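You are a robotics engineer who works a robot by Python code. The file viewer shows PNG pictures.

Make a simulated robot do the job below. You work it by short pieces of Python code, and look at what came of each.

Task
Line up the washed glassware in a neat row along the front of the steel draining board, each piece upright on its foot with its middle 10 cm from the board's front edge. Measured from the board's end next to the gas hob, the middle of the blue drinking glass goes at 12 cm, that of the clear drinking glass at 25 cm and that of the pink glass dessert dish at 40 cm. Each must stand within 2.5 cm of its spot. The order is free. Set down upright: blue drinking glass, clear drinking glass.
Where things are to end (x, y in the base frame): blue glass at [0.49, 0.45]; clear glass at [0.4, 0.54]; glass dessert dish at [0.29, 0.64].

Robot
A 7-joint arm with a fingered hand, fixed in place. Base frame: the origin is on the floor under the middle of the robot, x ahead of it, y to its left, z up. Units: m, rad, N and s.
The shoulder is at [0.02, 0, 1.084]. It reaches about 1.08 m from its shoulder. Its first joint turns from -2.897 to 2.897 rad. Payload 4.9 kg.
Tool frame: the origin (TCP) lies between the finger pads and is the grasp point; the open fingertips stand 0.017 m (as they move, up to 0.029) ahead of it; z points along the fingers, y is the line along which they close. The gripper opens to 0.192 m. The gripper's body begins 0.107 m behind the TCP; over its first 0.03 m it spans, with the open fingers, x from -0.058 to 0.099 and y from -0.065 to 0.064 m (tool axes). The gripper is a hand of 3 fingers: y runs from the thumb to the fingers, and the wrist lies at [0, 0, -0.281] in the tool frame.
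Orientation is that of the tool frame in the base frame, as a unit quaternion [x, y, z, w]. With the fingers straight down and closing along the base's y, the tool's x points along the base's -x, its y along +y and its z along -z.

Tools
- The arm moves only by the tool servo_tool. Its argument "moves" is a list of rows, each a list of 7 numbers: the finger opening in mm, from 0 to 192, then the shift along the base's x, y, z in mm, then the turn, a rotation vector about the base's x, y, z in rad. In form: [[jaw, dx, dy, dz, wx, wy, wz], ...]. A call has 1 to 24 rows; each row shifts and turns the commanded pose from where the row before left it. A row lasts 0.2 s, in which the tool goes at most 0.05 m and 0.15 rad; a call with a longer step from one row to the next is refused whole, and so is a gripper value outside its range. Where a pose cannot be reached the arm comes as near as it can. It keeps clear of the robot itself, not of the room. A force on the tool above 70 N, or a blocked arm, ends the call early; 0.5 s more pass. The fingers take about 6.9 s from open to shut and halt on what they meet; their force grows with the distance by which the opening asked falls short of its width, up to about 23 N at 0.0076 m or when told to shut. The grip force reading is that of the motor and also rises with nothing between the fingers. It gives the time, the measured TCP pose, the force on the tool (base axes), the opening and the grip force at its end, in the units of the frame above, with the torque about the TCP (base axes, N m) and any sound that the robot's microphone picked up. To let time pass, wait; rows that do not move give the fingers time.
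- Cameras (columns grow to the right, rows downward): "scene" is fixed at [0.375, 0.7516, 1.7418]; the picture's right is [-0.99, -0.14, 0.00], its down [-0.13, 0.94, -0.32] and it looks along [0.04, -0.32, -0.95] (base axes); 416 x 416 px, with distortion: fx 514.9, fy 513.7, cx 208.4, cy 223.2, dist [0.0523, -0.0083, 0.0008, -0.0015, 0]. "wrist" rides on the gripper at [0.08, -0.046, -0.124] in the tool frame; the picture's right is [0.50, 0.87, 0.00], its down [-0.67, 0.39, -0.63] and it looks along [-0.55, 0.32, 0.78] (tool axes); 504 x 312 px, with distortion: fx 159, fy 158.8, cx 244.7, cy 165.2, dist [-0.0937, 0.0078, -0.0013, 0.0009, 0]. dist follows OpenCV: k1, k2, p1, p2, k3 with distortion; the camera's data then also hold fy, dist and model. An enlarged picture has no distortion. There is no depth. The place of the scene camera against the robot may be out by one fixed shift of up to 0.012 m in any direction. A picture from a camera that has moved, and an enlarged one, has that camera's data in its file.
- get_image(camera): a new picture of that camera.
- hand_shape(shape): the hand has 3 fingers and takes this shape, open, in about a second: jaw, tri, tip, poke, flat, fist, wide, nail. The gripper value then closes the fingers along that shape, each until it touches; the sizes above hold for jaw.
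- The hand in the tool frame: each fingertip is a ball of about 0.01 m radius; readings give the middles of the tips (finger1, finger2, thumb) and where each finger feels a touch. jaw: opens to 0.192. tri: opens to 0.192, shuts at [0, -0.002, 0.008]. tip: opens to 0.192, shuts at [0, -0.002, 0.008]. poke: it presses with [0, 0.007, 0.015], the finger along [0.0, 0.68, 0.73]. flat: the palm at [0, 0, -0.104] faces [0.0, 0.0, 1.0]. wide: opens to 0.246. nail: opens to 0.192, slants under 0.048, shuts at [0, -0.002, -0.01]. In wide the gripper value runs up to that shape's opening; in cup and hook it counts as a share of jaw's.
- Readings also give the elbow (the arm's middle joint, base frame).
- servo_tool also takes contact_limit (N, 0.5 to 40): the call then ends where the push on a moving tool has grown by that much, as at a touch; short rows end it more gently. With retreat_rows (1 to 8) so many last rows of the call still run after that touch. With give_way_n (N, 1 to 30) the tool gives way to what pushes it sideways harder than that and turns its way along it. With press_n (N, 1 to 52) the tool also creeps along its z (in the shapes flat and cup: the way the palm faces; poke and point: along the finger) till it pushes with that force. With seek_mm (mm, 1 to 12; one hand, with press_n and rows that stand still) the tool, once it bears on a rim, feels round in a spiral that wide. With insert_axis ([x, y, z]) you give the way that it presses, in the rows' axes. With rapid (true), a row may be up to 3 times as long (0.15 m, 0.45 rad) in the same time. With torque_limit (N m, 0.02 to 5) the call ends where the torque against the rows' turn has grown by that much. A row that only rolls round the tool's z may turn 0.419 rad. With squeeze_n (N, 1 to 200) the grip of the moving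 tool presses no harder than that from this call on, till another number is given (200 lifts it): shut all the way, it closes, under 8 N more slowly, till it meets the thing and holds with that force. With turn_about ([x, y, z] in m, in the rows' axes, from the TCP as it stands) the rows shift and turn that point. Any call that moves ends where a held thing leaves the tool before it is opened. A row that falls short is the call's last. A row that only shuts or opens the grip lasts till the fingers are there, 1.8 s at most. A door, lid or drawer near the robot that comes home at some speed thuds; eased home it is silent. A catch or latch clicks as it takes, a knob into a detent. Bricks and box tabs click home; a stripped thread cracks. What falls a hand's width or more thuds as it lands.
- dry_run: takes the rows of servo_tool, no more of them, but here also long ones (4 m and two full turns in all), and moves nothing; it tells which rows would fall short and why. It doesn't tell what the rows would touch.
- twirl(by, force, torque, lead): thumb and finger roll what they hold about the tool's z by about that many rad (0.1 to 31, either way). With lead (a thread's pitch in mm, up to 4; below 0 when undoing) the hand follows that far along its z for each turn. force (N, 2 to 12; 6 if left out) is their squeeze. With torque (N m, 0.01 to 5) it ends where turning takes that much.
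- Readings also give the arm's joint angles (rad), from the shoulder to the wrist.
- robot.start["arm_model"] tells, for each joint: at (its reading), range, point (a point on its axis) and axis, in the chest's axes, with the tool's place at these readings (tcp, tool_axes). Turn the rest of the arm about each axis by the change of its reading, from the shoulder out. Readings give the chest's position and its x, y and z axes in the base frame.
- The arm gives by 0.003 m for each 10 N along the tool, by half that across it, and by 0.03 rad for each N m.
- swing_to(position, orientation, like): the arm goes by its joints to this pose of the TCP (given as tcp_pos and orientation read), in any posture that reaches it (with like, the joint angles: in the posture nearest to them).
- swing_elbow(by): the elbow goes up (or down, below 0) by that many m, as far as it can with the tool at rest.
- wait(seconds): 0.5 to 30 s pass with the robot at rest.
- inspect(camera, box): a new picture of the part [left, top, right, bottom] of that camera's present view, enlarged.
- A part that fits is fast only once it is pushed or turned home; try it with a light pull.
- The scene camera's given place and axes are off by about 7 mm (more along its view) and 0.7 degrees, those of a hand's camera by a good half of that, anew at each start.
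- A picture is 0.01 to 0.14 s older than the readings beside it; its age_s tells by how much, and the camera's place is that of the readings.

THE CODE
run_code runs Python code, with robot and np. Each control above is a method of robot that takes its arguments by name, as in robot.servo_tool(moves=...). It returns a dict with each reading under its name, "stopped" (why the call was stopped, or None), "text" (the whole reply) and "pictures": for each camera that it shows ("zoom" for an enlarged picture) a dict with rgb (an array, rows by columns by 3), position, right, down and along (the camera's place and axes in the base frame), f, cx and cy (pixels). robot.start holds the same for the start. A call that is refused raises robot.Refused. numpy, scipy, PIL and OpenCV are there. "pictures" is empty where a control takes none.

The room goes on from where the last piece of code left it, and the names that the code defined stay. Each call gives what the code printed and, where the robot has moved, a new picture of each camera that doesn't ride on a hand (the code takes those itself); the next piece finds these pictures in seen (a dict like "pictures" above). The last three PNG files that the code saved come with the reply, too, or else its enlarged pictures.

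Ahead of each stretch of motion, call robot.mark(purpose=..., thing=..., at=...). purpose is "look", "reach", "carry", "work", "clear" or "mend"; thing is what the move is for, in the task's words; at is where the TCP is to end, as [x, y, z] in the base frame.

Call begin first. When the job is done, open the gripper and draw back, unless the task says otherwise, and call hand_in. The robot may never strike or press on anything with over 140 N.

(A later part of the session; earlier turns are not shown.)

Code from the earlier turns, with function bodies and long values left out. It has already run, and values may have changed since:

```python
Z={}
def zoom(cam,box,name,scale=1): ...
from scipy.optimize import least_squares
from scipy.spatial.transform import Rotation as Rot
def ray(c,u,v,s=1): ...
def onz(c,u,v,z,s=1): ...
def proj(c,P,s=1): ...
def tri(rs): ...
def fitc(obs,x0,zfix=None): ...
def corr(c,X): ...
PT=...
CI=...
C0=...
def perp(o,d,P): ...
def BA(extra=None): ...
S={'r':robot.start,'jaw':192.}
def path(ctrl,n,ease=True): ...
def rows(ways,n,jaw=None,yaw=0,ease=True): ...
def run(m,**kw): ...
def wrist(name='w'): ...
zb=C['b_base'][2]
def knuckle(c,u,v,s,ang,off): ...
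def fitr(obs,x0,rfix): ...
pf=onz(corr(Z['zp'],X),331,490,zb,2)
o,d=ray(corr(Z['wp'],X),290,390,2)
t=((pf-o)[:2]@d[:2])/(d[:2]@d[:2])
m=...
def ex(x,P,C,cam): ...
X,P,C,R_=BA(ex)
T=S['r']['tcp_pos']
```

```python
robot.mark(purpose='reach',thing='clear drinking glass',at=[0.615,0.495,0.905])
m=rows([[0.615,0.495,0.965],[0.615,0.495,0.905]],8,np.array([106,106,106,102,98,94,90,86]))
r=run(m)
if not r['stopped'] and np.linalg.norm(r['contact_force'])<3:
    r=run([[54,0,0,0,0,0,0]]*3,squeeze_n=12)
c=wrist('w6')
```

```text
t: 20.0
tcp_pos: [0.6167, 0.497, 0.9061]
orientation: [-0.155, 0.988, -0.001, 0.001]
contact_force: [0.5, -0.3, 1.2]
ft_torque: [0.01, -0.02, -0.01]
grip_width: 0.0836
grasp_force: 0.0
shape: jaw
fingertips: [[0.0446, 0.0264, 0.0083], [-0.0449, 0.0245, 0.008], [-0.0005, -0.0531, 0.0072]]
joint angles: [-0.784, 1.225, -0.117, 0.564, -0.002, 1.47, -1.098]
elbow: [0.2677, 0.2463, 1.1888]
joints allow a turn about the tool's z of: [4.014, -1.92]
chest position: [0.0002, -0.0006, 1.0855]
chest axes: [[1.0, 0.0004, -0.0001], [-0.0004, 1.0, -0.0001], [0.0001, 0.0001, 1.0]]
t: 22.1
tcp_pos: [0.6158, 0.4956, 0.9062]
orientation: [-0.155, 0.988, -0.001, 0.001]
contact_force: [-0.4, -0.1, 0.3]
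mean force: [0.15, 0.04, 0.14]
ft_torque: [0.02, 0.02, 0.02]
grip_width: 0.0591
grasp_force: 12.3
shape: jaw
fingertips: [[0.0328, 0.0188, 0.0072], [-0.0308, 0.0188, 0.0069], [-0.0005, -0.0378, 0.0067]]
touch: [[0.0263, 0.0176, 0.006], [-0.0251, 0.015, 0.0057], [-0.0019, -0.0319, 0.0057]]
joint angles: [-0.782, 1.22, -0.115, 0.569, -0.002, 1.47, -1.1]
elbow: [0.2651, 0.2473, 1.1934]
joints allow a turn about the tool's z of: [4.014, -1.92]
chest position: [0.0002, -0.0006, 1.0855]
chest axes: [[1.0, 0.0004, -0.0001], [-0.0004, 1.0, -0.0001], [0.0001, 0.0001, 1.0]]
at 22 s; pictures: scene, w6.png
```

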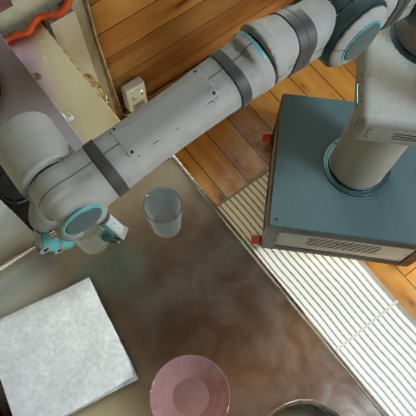

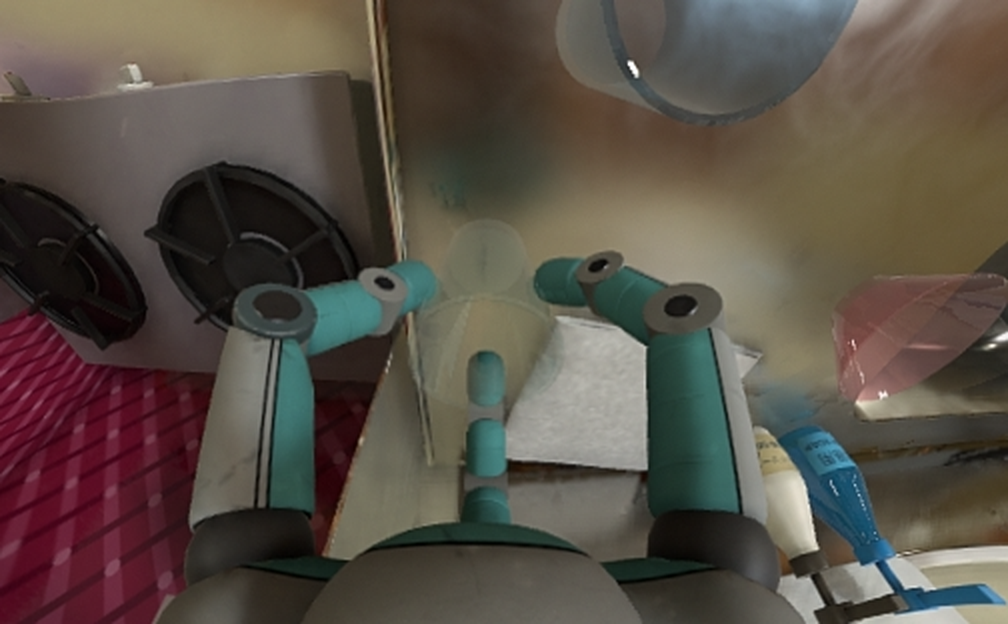

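```python
T=S['r']['tcp_pos']; zg=T[2]
robot.mark(purpose='carry',thing='clear drinking glass',at=[0.398,0.541,zg+0.004])
W=[[T[0],T[1],zg+0.05],[0.53,0.585,zg+0.06],[0.398,0.541,zg+0.055],[0.398,0.541,zg+0.011]]
print('least distance to blue',np.linalg.norm(path([T]+W,60)[:,:2]-[.4885,.447],axis=1).min())
r=run(rows(W,17,yaw=np.radians(-18)))
c=wrist('w7')
if not r['stopped'] and r['grasp_force']>5:
    r=run([[54,0,0,-2,0,0,0]]*2+[[54,0,0,-1,0,0,0]]*9,contact_limit=5)
c=wrist('w8')
zoom('wrist',[185,98,295,204],'w8c',2)
```

```text
least distance to blue 0.11782989994263157
t: 25.7
tcp_pos: [0.3989, 0.5425, 0.9176]
orientation: [0.0, 1.0, -0.001, -0.001]
contact_force: [0.6, 0.3, -1.2]
ft_torque: [-0.01, -0.03, -0.03]
grip_width: 0.0586
grasp_force: 12.0
shape: jaw
fingertips: [[0.0328, 0.0188, 0.0072], [-0.0308, 0.0188, 0.0069], [-0.0002, -0.0365, 0.0071]]
touch: [[0.0265, 0.0171, 0.0063], [-0.0255, 0.0144, 0.0072], [-0.0022, -0.0298, 0.0062]]
joint angles: [-1.065, 0.632, 0.101, 1.264, 0.0, 1.147, -0.506]
elbow: [0.144, 0.2258, 1.3387]
joints allow a turn about the tool's z of: [3.491, -2.443]
chest position: [0.0002, -0.0006, 1.0855]
chest axes: [[1.0, 0.0004, -0.0001], [-0.0004, 1.0, -0.0001], [0.0001, 0.0001, 1.0]]
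t: 28.3
tcp_pos: [0.3973, 0.5404, 0.9061]
orientation: [-0.001, 1.0, 0.0, 0.0]
contact_force: [-0.6, -1.0, -1.1]
ft_torque: [-0.01, -0.02, 0.0]
grip_width: 0.0586
grasp_force: 11.8
shape: jaw
fingertips: [[0.0328, 0.0188, 0.0072], [-0.0324, 0.0183, 0.0079], [-0.0002, -0.0365, 0.0071]]
touch: [[0.0253, 0.0167, 0.0058], [-0.0265, 0.0153, 0.0071], [-0.0018, -0.0296, 0.0066]]
joint angles: [-1.065, 0.639, 0.113, 1.269, 0.0, 1.122, -0.506]
elbow: [0.1462, 0.2252, 1.3318]
joints allow a turn about the tool's z of: [3.491, -2.443]
chest position: [0.0001, -0.0006, 1.0855]
chest axes: [[1.0, 0.0004, -0.0001], [-0.0004, 1.0, -0.0001], [0.0, 0.0001, 1.0]]
w8c (313, 504, 3) {'position': array([0.3189, 0.4938, 1.0304]), 'right': array([-5.002e-01,  8.660e-01, -5.000e-04]), 'down': array([0.6727, 0.3889, 0.6295]), 'along': array([ 0.5453,  0.3145, -0.7771]), 'f': 455.5, 'cx': 266.4, 'cy': 198.6, 'age_s': 0.09}
at 28 s; pictures: scene, w7.png, w8.png, w8c.png
```

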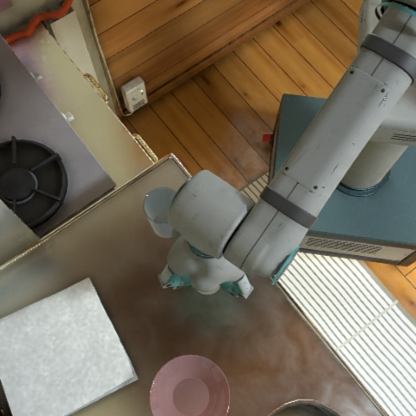

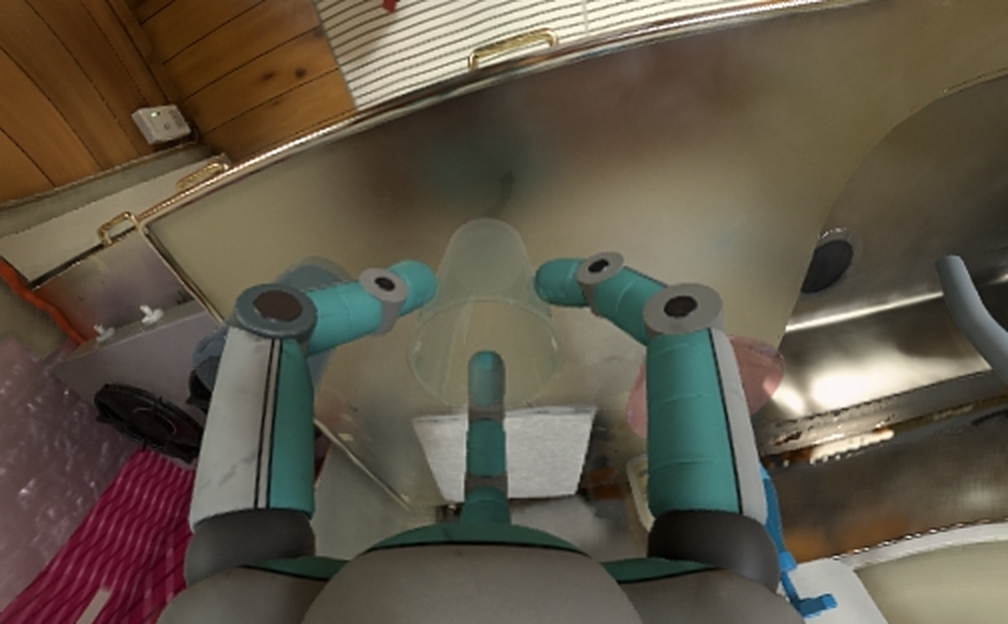

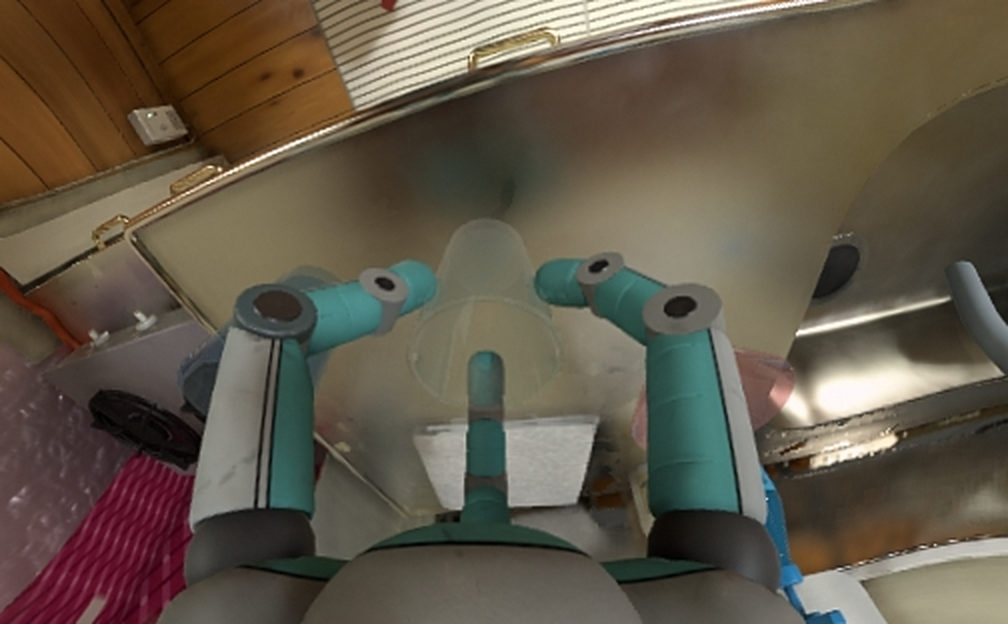

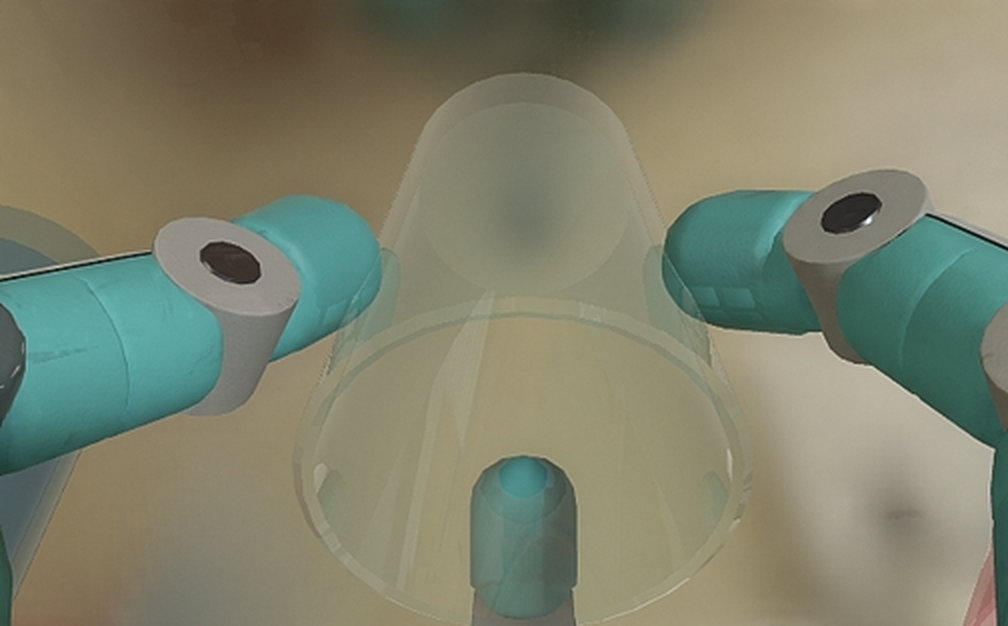

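```python
r=run([[54,0,0,-0.8,0,0,0]]*2,contact_limit=4)
T=S['r']['tcp_pos']
robot.mark(purpose='clear',thing='clear drinking glass',at=[T[0],T[1],0.98])
r=run([[88,0,0,0,0,0,0]])
W=[[T[0],T[1],0.955],[T[0],T[1],1.005],[0.399,0.744,1.005],[0.399,0.744,0.935]]
print(path([T]+W,16).round(3))
robot.mark(purpose='reach',thing='pink glass dessert dish',at=[0.399,0.744,0.872])
r=run(rows(W,16,162))
c=wrist('w9')
zoom('wrist',[180,85,310,185],'w9d',2)
```

```text
t: 28.9
tcp_pos: [0.399, 0.5408, 0.9047]
orientation: [-0.001, 1.0, 0.0, 0.0]
contact_force: [-0.2, 0.0, 2.4]
ft_torque: [0.0, 0.03, -0.01]
grip_width: 0.0595
grasp_force: 12.2
shape: jaw
fingertips: [[0.0328, 0.0188, 0.0072], [-0.0324, 0.0183, 0.0079], [-0.0002, -0.0365, 0.0071]]
touch: [[0.0261, 0.0165, 0.0053], [-0.0248, 0.0154, 0.0062], [-0.002, -0.0293, 0.0066]]
joint angles: [-1.063, 0.637, 0.113, 1.272, 0.0, 1.119, -0.508]
elbow: [0.1469, 0.2246, 1.3328]
joints allow a turn about the tool's z of: [3.491, -2.443]
chest position: [0.0001, -0.0006, 1.0855]
chest axes: [[1.0, 0.0004, 0.0], [-0.0004, 1.0, -0.0001], [0.0, 0.0001, 1.0]]
t: 30.5
tcp_pos: [0.3991, 0.5409, 0.9046]
orientation: [0.0, 1.0, -0.001, 0.0]
contact_force: [0.2, 0.5, -0.3]
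mean force: [-0.14, -0.12, 0.23]
ft_torque: [-0.01, 0.01, -0.02]
grip_width: 0.089
grasp_force: 0.2
shape: jaw
fingertips: [[0.0466, 0.0269, 0.0069], [-0.0459, 0.0275, 0.0063], [-0.0009, -0.0531, 0.0069]]
joint angles: [-1.065, 0.639, 0.113, 1.271, 0.0, 1.121, -0.508]
elbow: [0.1478, 0.2271, 1.3316]
joints allow a turn about the tool's z of: [3.491, -2.443]
chest position: [0.0001, -0.0006, 1.0855]
chest axes: [[1.0, 0.0004, 0.0], [-0.0004, 1.0, -0.0001], [0.0, 0.0001, 1.0]]
[[0.399 0.541 0.905]
 [0.399 0.541 0.908]
 [0.399 0.541 0.917]
 [0.399 0.541 0.932]
 [0.399 0.541 0.952]
 [0.399 0.541 0.977]
 [0.399 0.558 0.996]
 [0.399 0.588 1.002]
 [0.399 0.62  1.005]
 [0.399 0.651 1.005]
 [0.399 0.682 1.002]
 [0.399 0.709 0.993]
 [0.399 0.729 0.979]
 [0.399 0.739 0.962]
 [0.399 0.743 0.947]
 [0.399 0.744 0.938]
 [0.399 0.744 0.935]]
t: 33.4
tcp_pos: [0.3994, 0.6653, 1.0018]
orientation: [0.0, 1.0, -0.001, 0.0]
contact_force: [0.5, 0.7, -0.3]
ft_torque: [0.02, 0.05, 0.02]
grip_width: 0.131
grasp_force: 0.1
shape: jaw
fingertips: [[0.0661, 0.0378, 0.0074], [-0.0665, 0.0382, 0.0077], [-0.0007, -0.0775, 0.0069]]
joint angles: [-1.143, 1.278, -0.131, 0.258, 0.0, 1.738, -0.429]
elbow: [0.1649, 0.3215, 1.1739]
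out of reach, approached as far as the arm can: row 10 (row 10: the arm is stretched; short by 0.015 m and 0.0 rad)
joints allow a turn about the tool's z of: [3.316, -2.443]
chest position: [0.0002, -0.0006, 1.0855]
chest axes: [[1.0, 0.0004, -0.0001], [-0.0004, 1.0, -0.0001], [0.0001, 0.0001, 1.0]]
w9d (313, 504, 3) {'position': array([0.3194, 0.62  , 1.1268]), 'right': array([-5.013e-01,  8.653e-01, -7.000e-04]), 'down': array([0.6725, 0.3901, 0.629 ]), 'along': array([ 0.5445,  0.3148, -0.7774]), 'f': 478.5, 'cx': 251.3, 'cy': 251.4, 'age_s': 0.091}
at 33 s; pictures: scene, w9.png, w9d.png
```

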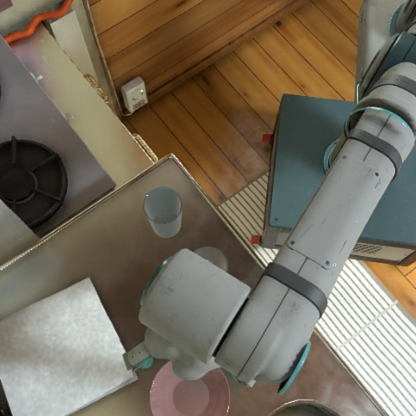

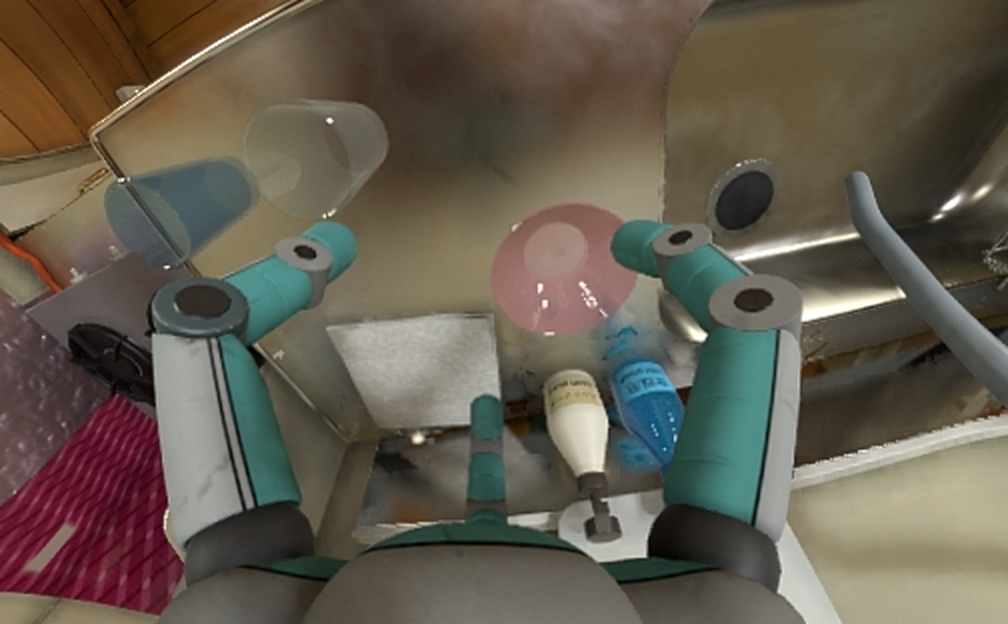

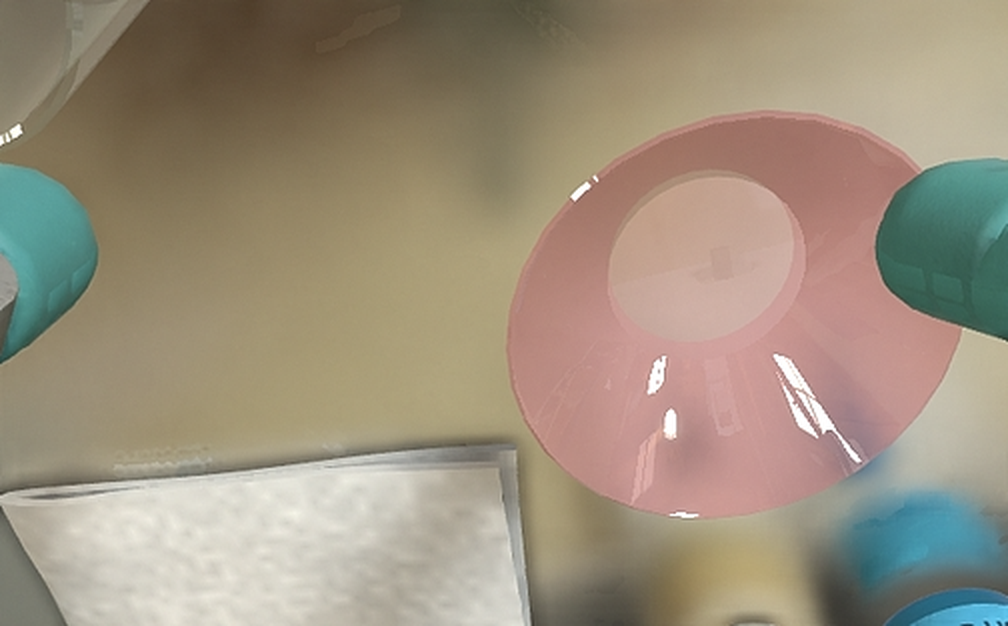

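```python
CI['d_rim'].append(('w9d',[(507,345),(530,255),(625,155),(775,110),(890,145),(950,365),(880,455),(705,519),(590,490),(527,425)]))
PT['t2'].append(('w9d',517,448))
X,P,C,R_=BA(ex)
print(fitr([CI['d_rim'][-1]],[.4,.74,.887],C['d_rim'][3]))
D=C['d_rim'][:3].copy()
er=np.array([D[0]-.02,D[1],0]); er/=np.linalg.norm(er); ax=np.array([er[1],-er[0],0])
print(er,Rot.from_rotvec(ax*.2).apply([0,0,-1]))
T=np.array(S['r']['tcp_pos'])
for deg in (6,8,9,10,11,12,14):
    d=(np.array([D[0],D[1],0.872])-T)*1000
    print(deg,robot.dry_run(moves=[[160,0,0,0,*map(float,ax*np.radians(deg))],[160,*map(float,d),0,0,0]])['text'].split('\n')[0])
zoom('wrist',[290,95,420,200],'w9f',2)
print('knuckles',knuckle(Z['w9'],752,299,2,np.radians(150),.013),knuckle(Z['w9'],680,238,2,np.radians(150),.012))
```

```text
X [-0.0011 -0.0056 -0.0093  0.0029  0.0102  0.0043  0.0037 -0.0017 -0.0019
  0.0046 -0.0003  0.0071] rms 0.81 max 7.7
led [ 0.7348 -0.2597  0.1626]
s1 [ 0.2278 -0.2108  0.2924]
s2 [0.2284 0.2107 0.2924]
corner [0.5007 0.2978 0.8295]
t1 [0.61   0.5674 0.8361]
t2 [0.4905 0.7291 0.8358]
c_rim [0.6141 0.4948 0.933  0.0337]
c_base [0.6143 0.4949 0.8319 0.0267]
b_rim [0.489  0.6052 0.9328 0.0338]
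b_base [0.489  0.6054 0.832  0.0269]
d_rim [0.3992 0.7454 0.8874 0.064 ]
d_in [0.3989 0.7453 0.8348 0.0302]
b2_rim [0.4876 0.4472 0.9328 0.0339]
(array([0.3996, 0.7461, 0.8876]), np.float64(0.0003))
[0.45345435 0.8912795  0.        ] [ 0.09008747  0.1770699  -0.98006658]
6 would fall short: row 2 (row 2: the arm is stretched; short by 0.048 m and 0.0 rad; no clear posture reaches the last pose from here; it does with the tool turned by [0.192, -0.192, 0.0] rad about the base axes)
8 would fall short: row 2 (row 2: the arm is stretched; short by 0.02 m and 0.0 rad; no clear posture reaches the last pose from here; it does with the tool turned by [0.262, 0.0, 0.017] rad about the base axes)
9 would fall short: row 2 (row 2: the arm is stretched; short by 0.009 m and 0.0 rad; no clear posture reaches the last pose from here; it does with the tool turned by [0.262, 0.0, 0.017] rad about the base axes)
10 every row is in reach
11 every row is in reach
12 every row is in reach
14 every row is in reach
w9f (313, 504, 3) {'position': array([0.3194, 0.62  , 1.1268]), 'right': array([-5.013e-01,  8.653e-01, -7.000e-04]), 'down': array([0.6725, 0.3901, 0.629 ]), 'along': array([ 0.5445,  0.3148, -0.7774]), 'f': 404.9, 'cx': -68.1, 'cy': 208.9, 'age_s': 0.091}
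knuckles (np.float64(0.087), np.float64(0.0639)) (np.float64(0.0871), np.float64(0.0247))
at 33 s; pictures: scene, w9f.png
```

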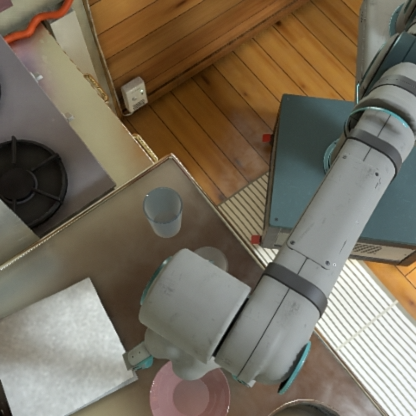

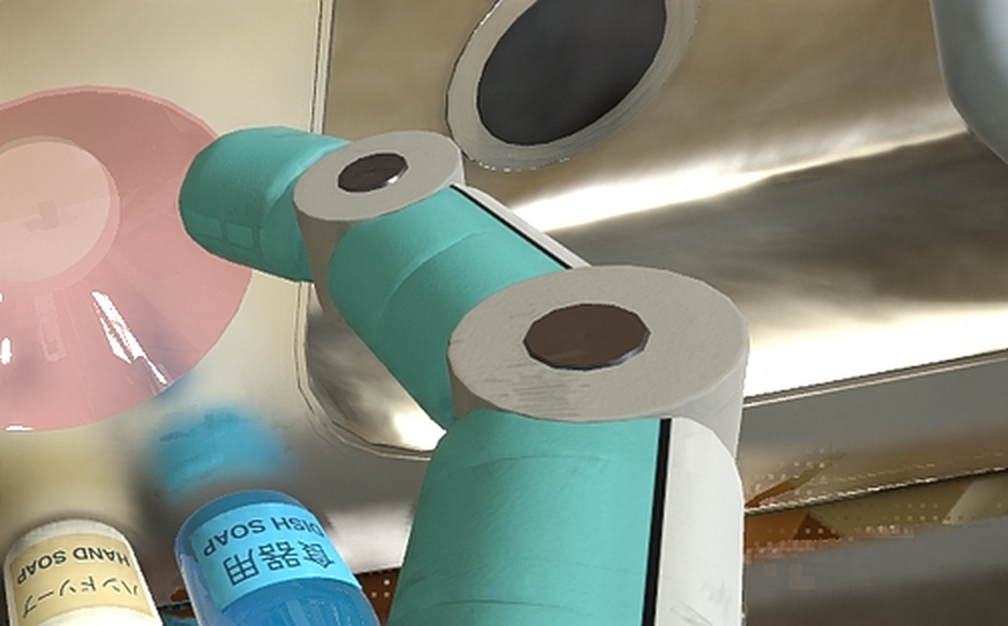

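```python
print('hose',tri([ray(corr(Z['w1'],X),938,153,2),ray(corr(Z['w9'],X),857,180,2),ray(corr(Z['w8'],X),960,270,2)]))
print('pump',tri([ray(corr(Z['wb'],X),415,478,2),ray(corr(Z['w9'],X),603,530,2)]))
D=np.array([0.3994,0.7457,0.8874])
th=np.linspace(0,2*np.pi,361); hh=np.linspace(0,1,12)
dish=np.concatenate([np.stack([D[0]+(0.064-.033*h)*np.cos(th),D[1]+(0.064-.033*h)*np.sin(th),0*th+D[2]-.055*h],1) for h in hh])
def wtouch(G,Rg):
    L=Rg.inv().apply(dish-G); out=[]
    for a in (30,150,270):
        e=np.array([np.cos(np.radians(a)),np.sin(np.radians(a)),0])
        for w in np.arange(.17,.08,-.0005):
            A=e*(w/2+.0095)+[0,0,.0075]; B=e*(w/2+.0215)+[0,0,-.021]
            t=np.clip((L-A)@(B-A)/((B-A)@(B-A)),0,1); dd=np.linalg.norm(L-A-t[:,None]*(B-A),axis=1)-(.0095+.0015*t)
            if dd.min()<0: out.append((round(w,4),round(t[dd.argmin()],2))); break
    return out
Rv=Rot.from_quat([0,1,0,0])
for deg in (11,12):
  Rg=Rot.from_rotvec(ax*np.radians(deg))*Rv; zt=Rg.apply([0,0,1])
  for sh in (0,.003,.005):
    G=D+.013*zt+sh*er
    print(deg,sh,G.round(4),wtouch(G,Rg),robot.dry_run(moves=[[160,0,0,0,*map(float,ax*np.radians(deg))],[160,*map(float,(G-T)*1000),0,0,0]])['text'].split('\n')[0])
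```

```text
hose (array([0.15025466, 1.02801652, 0.77132286]), [np.float64(0.0014117330702953746), np.float64(0.001466396544090899), np.float64(0.000981268655718841)])
pump (array([0.57163444, 0.90493225, 1.0124077 ]), [np.float64(0.001334690460039929), np.float64(0.001334690460039687)])
11 0 [0.4005 0.7479 0.8746] [(np.float64(0.1145), np.float64(0.55)), (np.float64(0.12), np.float64(0.22)), (np.float64(0.104), np.float64(0.96))] every row is in reach
11 0.003 [0.4019 0.7506 0.8746] [(np.float64(0.114), np.float64(0.56)), (np.float64(0.1145), np.float64(0.24)), (np.float64(0.109), np.float64(0.97))] every row is in reach
11 0.005 [0.4028 0.7524 0.8746] [(np.float64(0.1135), np.float64(0.56)), (np.float64(0.111), np.float64(0.25)), (np.float64(0.1125), np.float64(0.98))] every row is in reach
12 0 [0.4006 0.7481 0.8747] [(np.float64(0.1145), np.float64(0.55)), (np.float64(0.12), np.float64(0.19)), (np.float64(0.103), np.float64(0.99))] every row is in reach
12 0.003 [0.402  0.7508 0.8747] [(np.float64(0.114), np.float64(0.55)), (np.float64(0.115), np.float64(0.21)), (np.float64(0.108), np.float64(1.0))] every row is in reach
12 0.005 [0.4029 0.7526 0.8747] [(np.float64(0.1135), np.float64(0.55)), (np.float64(0.111), np.float64(0.22)), (np.float64(0.111), np.float64(0.83))] every row is in reach
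at 33 s; pictures: scene
```

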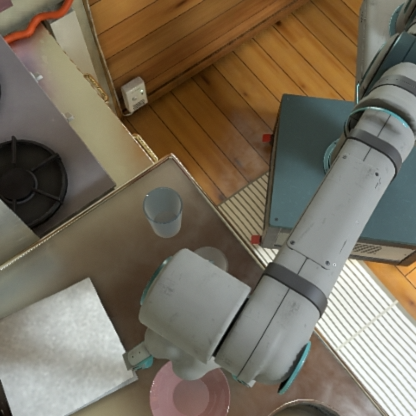

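```python
lean=np.radians(11.5); Rg=Rot.from_rotvec(ax*lean)*Rv; zt=Rg.apply([0,0,1])
G=np.array([0.4024,0.7514,0.873])
S['jaw']=133.
n=15
W=[[0.396,0.728,0.995],G-0.055*zt+0.005*er,G]
jw=np.r_[np.linspace(138,158,5),[158]*7,155,150,145]
m=rows(W,n,jw)
a=np.diff((1-np.cos(np.pi*np.minimum(np.linspace(0,n/7,n+1),1)))/2)
Q=path([T]+W,n)
for i in range(n):
    m[i][4:7]=map(float,ax*lean*a[i])
    Ri=Rot.from_rotvec(ax*lean*a[:i+1].sum())*Rv
    tp=[Q[i+1]+Ri.apply([np.cos(g)*(jw[i]/2000+.0095),np.sin(g)*(jw[i]/2000+.0095),.0075]) for g in np.radians([30,150,270])]
    dg=np.hypot(max(0,np.linalg.norm(tp[2][:2]-[.399,.541])-.034),max(0,tp[2][2]-.933))
    print(i+1,Q[i+1].round(3),'to dish',[round(np.linalg.norm(dish-t,axis=1).min()-.01,3) for t in tp],'thumb to glass',round(dg-.01,3))
print(robot.dry_run(moves=m)['text'])
print([(G+Rg.apply(t)).round(3) for t in S['r']['fingertips']])
```

```text
1 [0.399 0.667 1.002] to dish [np.float64(0.098), np.float64(0.098), np.float64(0.131)] thumb to glass 0.052
2 [0.399 0.673 1.001] to dish [np.float64(0.097), np.float64(0.099), np.float64(0.127)] thumb to glass 0.05
3 [0.399 0.682 0.999] to dish [np.float64(0.095), np.float64(0.1), np.float64(0.119)] thumb to glass 0.048
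4 [0.398 0.694 0.996] to dish [np.float64(0.093), np.float64(0.101), np.float64(0.107)] thumb to glass 0.048
5 [0.397 0.708 0.991] to dish [np.float64(0.088), np.float64(0.099), np.float64(0.093)] thumb to glass 0.05
6 [0.397 0.723 0.983] to dish [np.float64(0.081), np.float64(0.093), np.float64(0.076)] thumb to glass 0.057
7 [0.397 0.734 0.969] to dish [np.float64(0.068), np.float64(0.081), np.float64(0.057)] thumb to glass 0.064
8 [0.398 0.739 0.951] to dish [np.float64(0.052), np.float64(0.064), np.float64(0.039)] thumb to glass 0.069
9 [0.399 0.743 0.934] to dish [np.float64(0.036), np.float64(0.048), np.float64(0.024)] thumb to glass 0.072
10 [0.4   0.746 0.917] to dish [np.float64(0.023), np.float64(0.035), np.float64(0.012)] thumb to glass 0.075
11 [0.401 0.748 0.902] to dish [np.float64(0.016), np.float64(0.025), np.float64(0.011)] thumb to glass 0.077
12 [0.402 0.75  0.89 ] to dish [np.float64(0.015), np.float64(0.02), np.float64(0.016)] thumb to glass 0.079
13 [0.402 0.751 0.881] to dish [np.float64(0.017), np.float64(0.018), np.float64(0.018)] thumb to glass 0.081
14 [0.402 0.751 0.875] to dish [np.float64(0.018), np.float64(0.017), np.float64(0.019)] thumb to glass 0.084
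15 [0.402 0.751 0.873] to dish [np.float64(0.017), np.float64(0.015), np.float64(0.017)] thumb to glass 0.087
every row is in reach
fingertips at the last pose, as now bent (base frame): [[0.336, 0.792, 0.866], [0.467, 0.791, 0.877], [0.402, 0.678, 0.852]]
[array([0.337, 0.79 , 0.866]), array([0.469, 0.79 , 0.878]), array([0.404, 0.676, 0.853])]
at 33 s; pictures: scene
```

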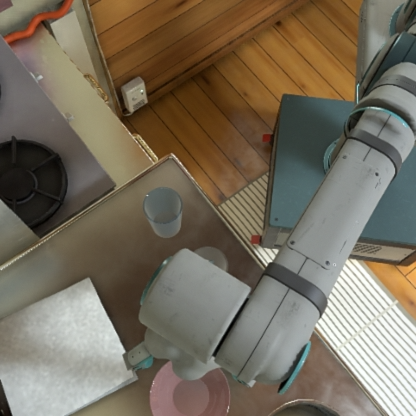

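```python
m[6][1]+=1.0; m[6][2]-=1.5
robot.mark(purpose='reach',thing='pink glass dessert dish',at=list(map(float,G)))
r=run(m)
c=wrist('w10')
zoom('wrist',[135,90,355,225],'w10d',2)
```

```text
t: 36.8
tcp_pos: [0.4014, 0.7497, 0.8723]
orientation: [0.005, 0.995, 0.086, 0.046]
contact_force: [-0.2, -0.4, -0.6]
ft_torque: [-0.01, 0.04, 0.0]
grip_width: 0.1423
grasp_force: 0.1
shape: jaw
fingertips: [[0.0665, 0.0387, 0.0073], [-0.0666, 0.0384, 0.0084], [-0.0001, -0.0809, 0.0096]]
joint angles: [-1.189, 1.375, -0.133, 0.405, -0.021, 1.3, -0.372]
elbow: [0.1549, 0.3358, 1.1383]
joints allow a turn about the tool's z of: [3.316, -2.618]
chest position: [0.0001, -0.0005, 1.0855]
chest axes: [[1.0, 0.0004, 0.0], [-0.0004, 1.0, -0.0001], [0.0, 0.0001, 1.0]]
w10d (313, 504, 3) {'position': array([0.3112, 0.6847, 0.9793]), 'right': array([-0.4989,  0.8602,  0.1061]), 'down': array([0.6104, 0.2617, 0.7476]), 'along': array([ 0.6153,  0.4378, -0.6556]), 'f': 338.9, 'cx': 251.9, 'cy': 174.0, 'age_s': 0.092}
at 37 s; pictures: scene, w10.png, w10d.png
```

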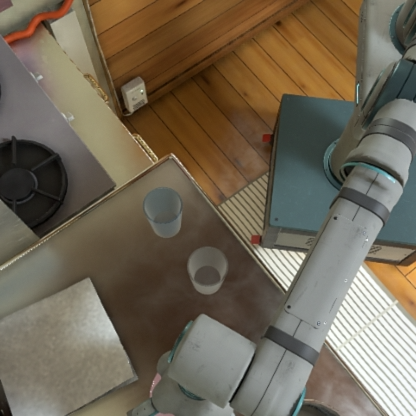

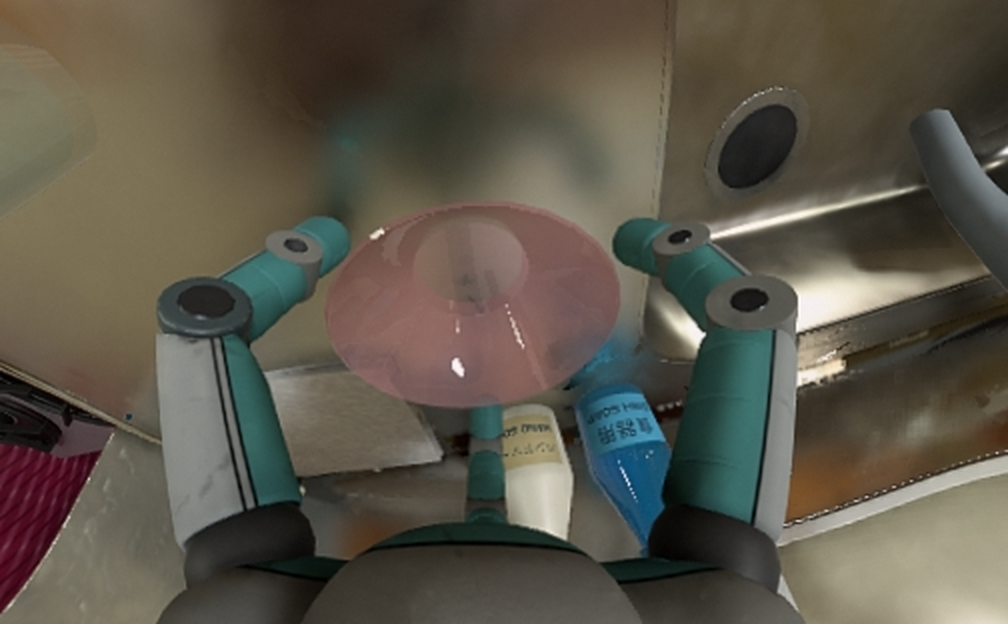

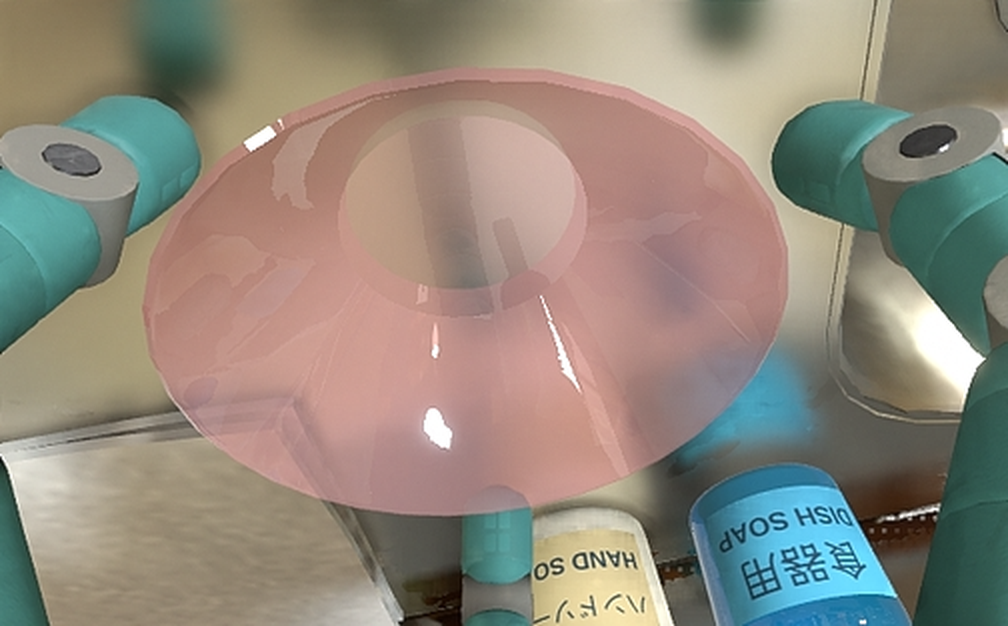

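```python
print(fitr([('w10d',[(143,310),(200,180),(330,98),(480,68),(650,98),(760,183),(789,265),(745,380),(620,478),(430,515),(260,478),(175,402)])],[.4,.74,.887],.064))
r=run([[100,0,0,0,0,0,0]]*4,squeeze_n=10)
c=wrist('w11')
zoom('wrist',[135,90,355,225],'w11d',2)
```

```text
(array([0.3992, 0.745 , 0.8879]), np.float64(0.0011))
t: 39.1
tcp_pos: [0.4014, 0.7498, 0.8719]
orientation: [0.005, 0.995, 0.086, 0.046]
contact_force: [0.5, 0.4, -0.6]
mean force: [0.14, 0.01, -0.03]
ft_torque: [-0.02, 0.02, -0.03]
grip_width: 0.0988
grasp_force: 0.7
shape: jaw
fingertips: [[0.0492, 0.0272, 0.0079], [-0.0489, 0.0285, 0.0084], [-0.0001, -0.0617, 0.0074]]
touch: [[0.0433, 0.0247, 0.0021], [-0.044, 0.0276, -0.0002], [-0.0004, -0.0602, -0.0225]]
joint angles: [-1.189, 1.375, -0.133, 0.405, -0.021, 1.299, -0.372]
elbow: [0.1549, 0.3358, 1.1383]
joints allow a turn about the tool's z of: [3.316, -2.618]
chest position: [0.0002, -0.0005, 1.0855]
chest axes: [[1.0, 0.0004, -0.0001], [-0.0004, 1.0, -0.0002], [0.0001, 0.0002, 1.0]]
w11d (313, 504, 3) {'position': array([0.3112, 0.6848, 0.9789]), 'right': array([-0.4989,  0.8601,  0.1065]), 'down': array([0.6103, 0.2613, 0.7478]), 'along': array([ 0.6154,  0.4381, -0.6553]), 'f': 338.9, 'cx': 251.9, 'cy': 174.0, 'age_s': 0.084}
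at 39 s; pictures: scene, w11.png, w11d.png
```

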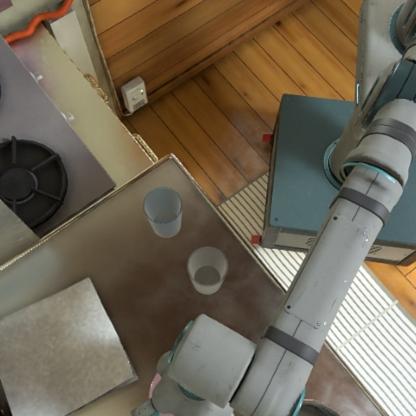

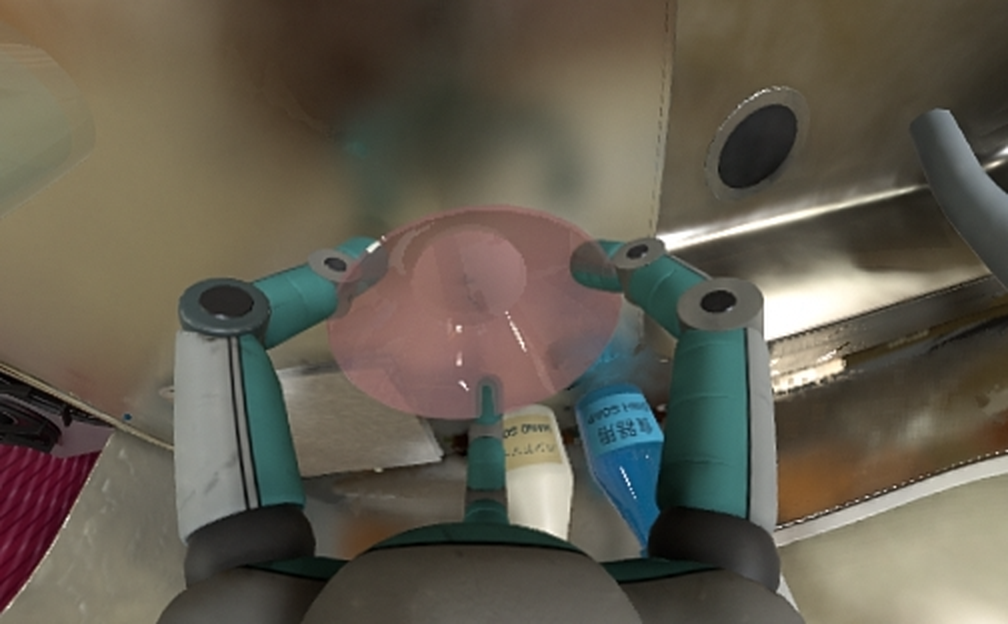

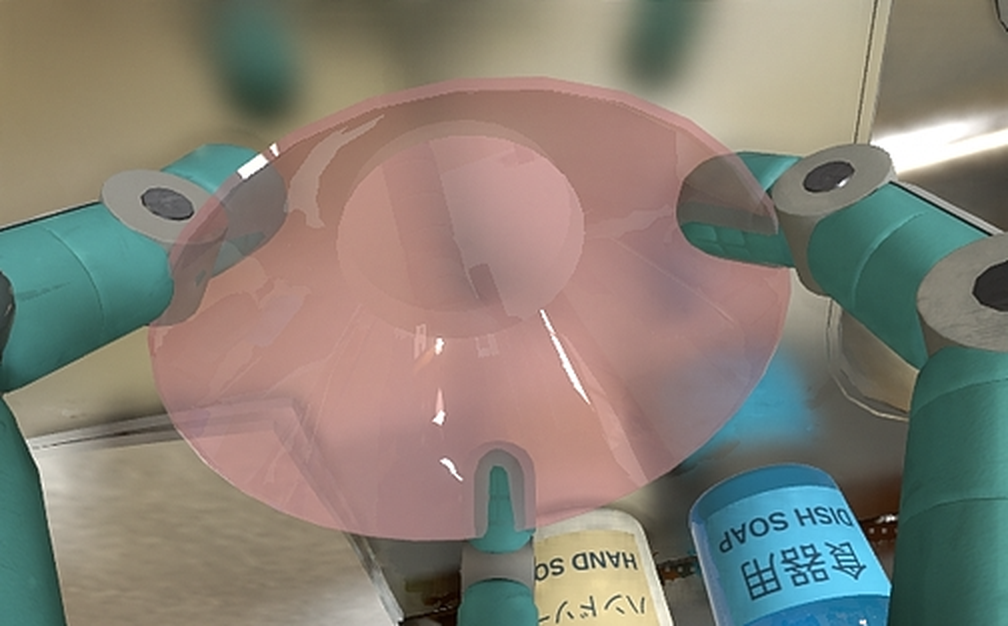

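```python
def dishpose(n,rim,base,r=None):
    r=r or S['r']; c=corr(Z[n],X)
    def f(x):
        nn=np.array([x[3],x[4],1]); nn/=np.linalg.norm(nn); out=[]
        for pts,ctr,rad in ((rim,x[:3],.064),(base,x[:3]-nn*HB,RB)):
            for u,v in pts:
                o,d=ray(c,u,v,2); Q=o+d*((ctr-o)@nn)/(d@nn); out.append(np.linalg.norm(Q-ctr)-rad)
        return out
    R=least_squares(f,[*(np.array(r['tcp_pos'])+[0,0,.015]),0,0]); x=R.x
    nn=np.array([x[3],x[4],1]); nn/=np.linalg.norm(nn)
    Rt=Rot.from_quat(r['orientation']); foot=x[:3]-nn*0.0555
    print('rim',x[:3].round(4),'normal',nn.round(3),'tilt',np.degrees(np.arccos(nn[2])).round(1),'foot',foot.round(4),'res',np.abs(R.fun).max().round(4))
    print('in tool',Rt.inv().apply(x[:3]-r['tcp_pos']).round(4),Rt.inv().apply(nn).round(3))
    return x[:3],nn
rim0=[(143,310),(200,180),(330,98),(480,68),(650,98),(760,183),(789,265),(745,380),(620,478),(430,515),(260,478),(175,402)]
in0=[(338,218),(465,114),(588,208),(460,317),(375,143),(550,140),(375,288),(550,285)]
xx=fitc([(corr(Z['w10d'],X),2,in0)],[.4,.745,.84,.03],zfix=.84); print(xx)
for z_ in (.835,.84,.845): print(z_,fitc([(corr(Z['w10d'],X),2,in0)],[.4,.745,.84,.03],zfix=z_))
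HB=.8879-.84; RB=xx[0][3]
dishpose('w10d',rim0,in0)
dishpose('w11d',[(148,345),(195,212),(330,113),(500,76),(650,103),(760,190),(791,275),(750,395),(620,498),(420,541),(260,508),(175,430)],[(337,240),(465,135),(585,228),(455,338),(375,165),(548,160),(372,310),(548,305)])
```

```text
(array([0.4003, 0.7464, 0.84  , 0.0321]), np.float64(0.0005))
0.835 (array([0.4036, 0.7485, 0.84  , 0.0333]), np.float64(0.0005))
0.84 (array([0.4003, 0.7464, 0.84  , 0.0321]), np.float64(0.0005))
0.845 (array([0.397 , 0.7442, 0.8423, 0.031 ]), np.float64(0.0005))
rim [0.3997 0.7459 0.8869] normal [-0.018 -0.005  1.   ] tilt 1.1 foot [0.4007 0.7461 0.8314] res 0.001
in tool [ 0.0003 -0.0013 -0.0156] [-0.073  0.167 -0.983]
rim [0.4003 0.7475 0.8903] normal [-0.079  0.004  0.997] tilt 4.5 foot [0.4047 0.7473 0.835 ] res 0.0013
in tool [-0.0006  0.0009 -0.0185] [-0.011  0.175 -0.985]
at 39 s; pictures: none, as the robot has not moved
```

```python
r=run([[89,0,0,0,0,0,0]]*4,squeeze_n=9)
c=wrist('w12')
zoom('wrist',[135,90,355,225],'w12d',2)
```

```text
t: 40.2
tcp_pos: [0.4014, 0.7498, 0.8719]
orientation: [0.005, 0.995, 0.086, 0.046]
contact_force: [0.1, 0.2, -0.3]
mean force: [-0.08, -0.07, 0.22]
ft_torque: [0.03, -0.05, 0.0]
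grip_width: 0.0943
grasp_force: 9.0
shape: jaw
fingertips: [[0.0471, 0.0275, 0.0064], [-0.0465, 0.0267, 0.0072], [0.0006, -0.0581, 0.0075]]
touch: [[0.0419, 0.0251, 0.0036], [-0.0433, 0.0271, 0.0003], [-0.001, -0.0577, -0.0212]]
joint angles: [-1.189, 1.375, -0.133, 0.405, -0.021, 1.299, -0.372]
elbow: [0.1549, 0.3358, 1.1383]
joints allow a turn about the tool's z of: [3.316, -2.618]
chest position: [0.0001, -0.0005, 1.0855]
chest axes: [[1.0, 0.0004, -0.0001], [-0.0004, 1.0, -0.0002], [0.0001, 0.0002, 1.0]]
w12d (313, 504, 3) {'position': array([0.3112, 0.6848, 0.9789]), 'right': array([-0.4989,  0.8601,  0.1065]), 'down': array([0.6103, 0.2613, 0.7478]), 'along': array([ 0.6154,  0.4381, -0.6553]), 'f': 338.9, 'cx': 251.9, 'cy': 174.0, 'age_s': 0.096}
at 40 s; pictures: scene, w12.png, w12d.png
```

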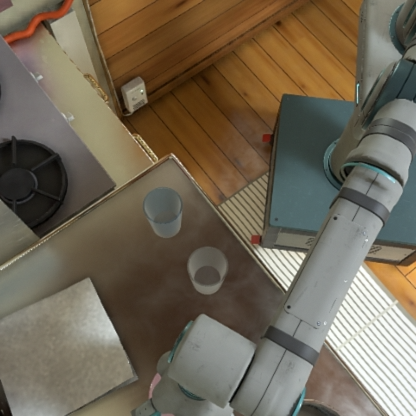

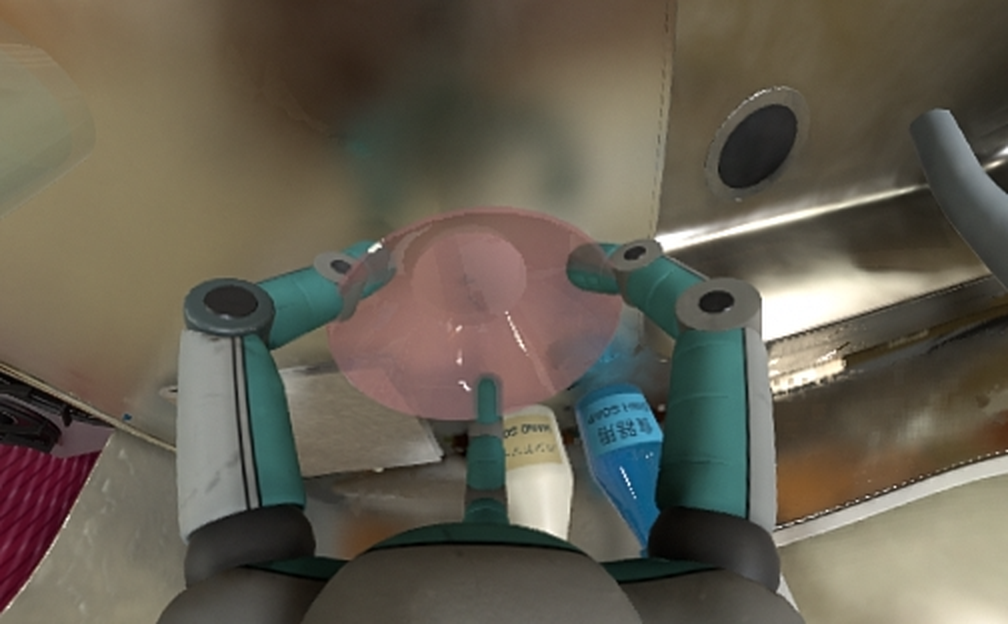

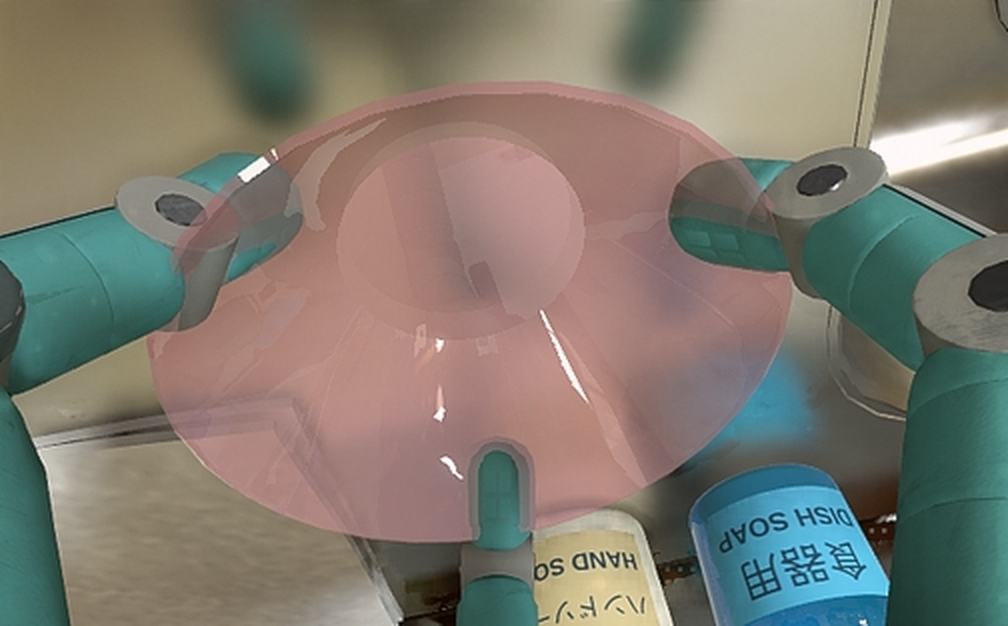

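```python
T=np.array(S['r']['tcp_pos'])
n=14
m=rows([T+[-.003,-.006,.042],[0.290,0.646,0.92],[0.290,0.646,0.881]],n)
a=np.diff((1-np.cos(np.pi*np.clip((np.arange(n+1)-4)/8,0,1)))/2)
for i in range(n): m[i][4:7]=map(float,np.array([0.008,0.06,0])*a[i])
dr=robot.dry_run(moves=m)['text']; print(dr)
if dr.startswith('every row'):
    robot.mark(purpose='carry',thing='pink glass dessert dish',at=[0.29,0.646,0.869])
    r=run(m)
    c=wrist('w13'); zoom('wrist',[135,90,355,225],'w13d',2)
```

```text
every row is in reach
fingertips at the last pose, as now bent (base frame): [[0.244, 0.676, 0.879], [0.338, 0.675, 0.882], [0.29, 0.592, 0.865]]
t: 43.3
tcp_pos: [0.2898, 0.6463, 0.883]
orientation: [0.006, 0.996, 0.092, 0.015]
contact_force: [-0.1, 0.0, -1.4]
ft_torque: [0.02, 0.02, 0.02]
grip_width: 0.094
grasp_force: 9.0
shape: jaw
fingertips: [[0.0468, 0.0276, 0.0072], [-0.0465, 0.0289, 0.0077], [0.0006, -0.0566, 0.0067]]
touch: [[0.0437, 0.026, 0.001], [-0.0432, 0.0281, 0.0004], [-0.0011, -0.058, -0.0207]]
joint angles: [-1.262, 0.609, 0.19, 1.274, 0.031, 0.885, -0.312]
elbow: [0.1023, 0.247, 1.3324]
joints allow a turn about the tool's z of: [3.316, -2.618]
chest position: [0.0001, -0.0005, 1.0855]
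chest axes: [[1.0, 0.0005, 0.0], [-0.0005, 1.0, -0.0001], [0.0, 0.0001, 1.0]]
w13d (313, 504, 3) {'position': array([0.2065, 0.5807, 0.9956]), 'right': array([-0.4918,  0.8589,  0.1429]), 'down': array([0.6544, 0.2563, 0.7114]), 'along': array([ 0.5743,  0.4433, -0.6882]), 'f': 338.9, 'cx': 251.9, 'cy': 174.0, 'age_s': 0.085}
at 43 s; pictures: scene, w13.png, w13d.png
```

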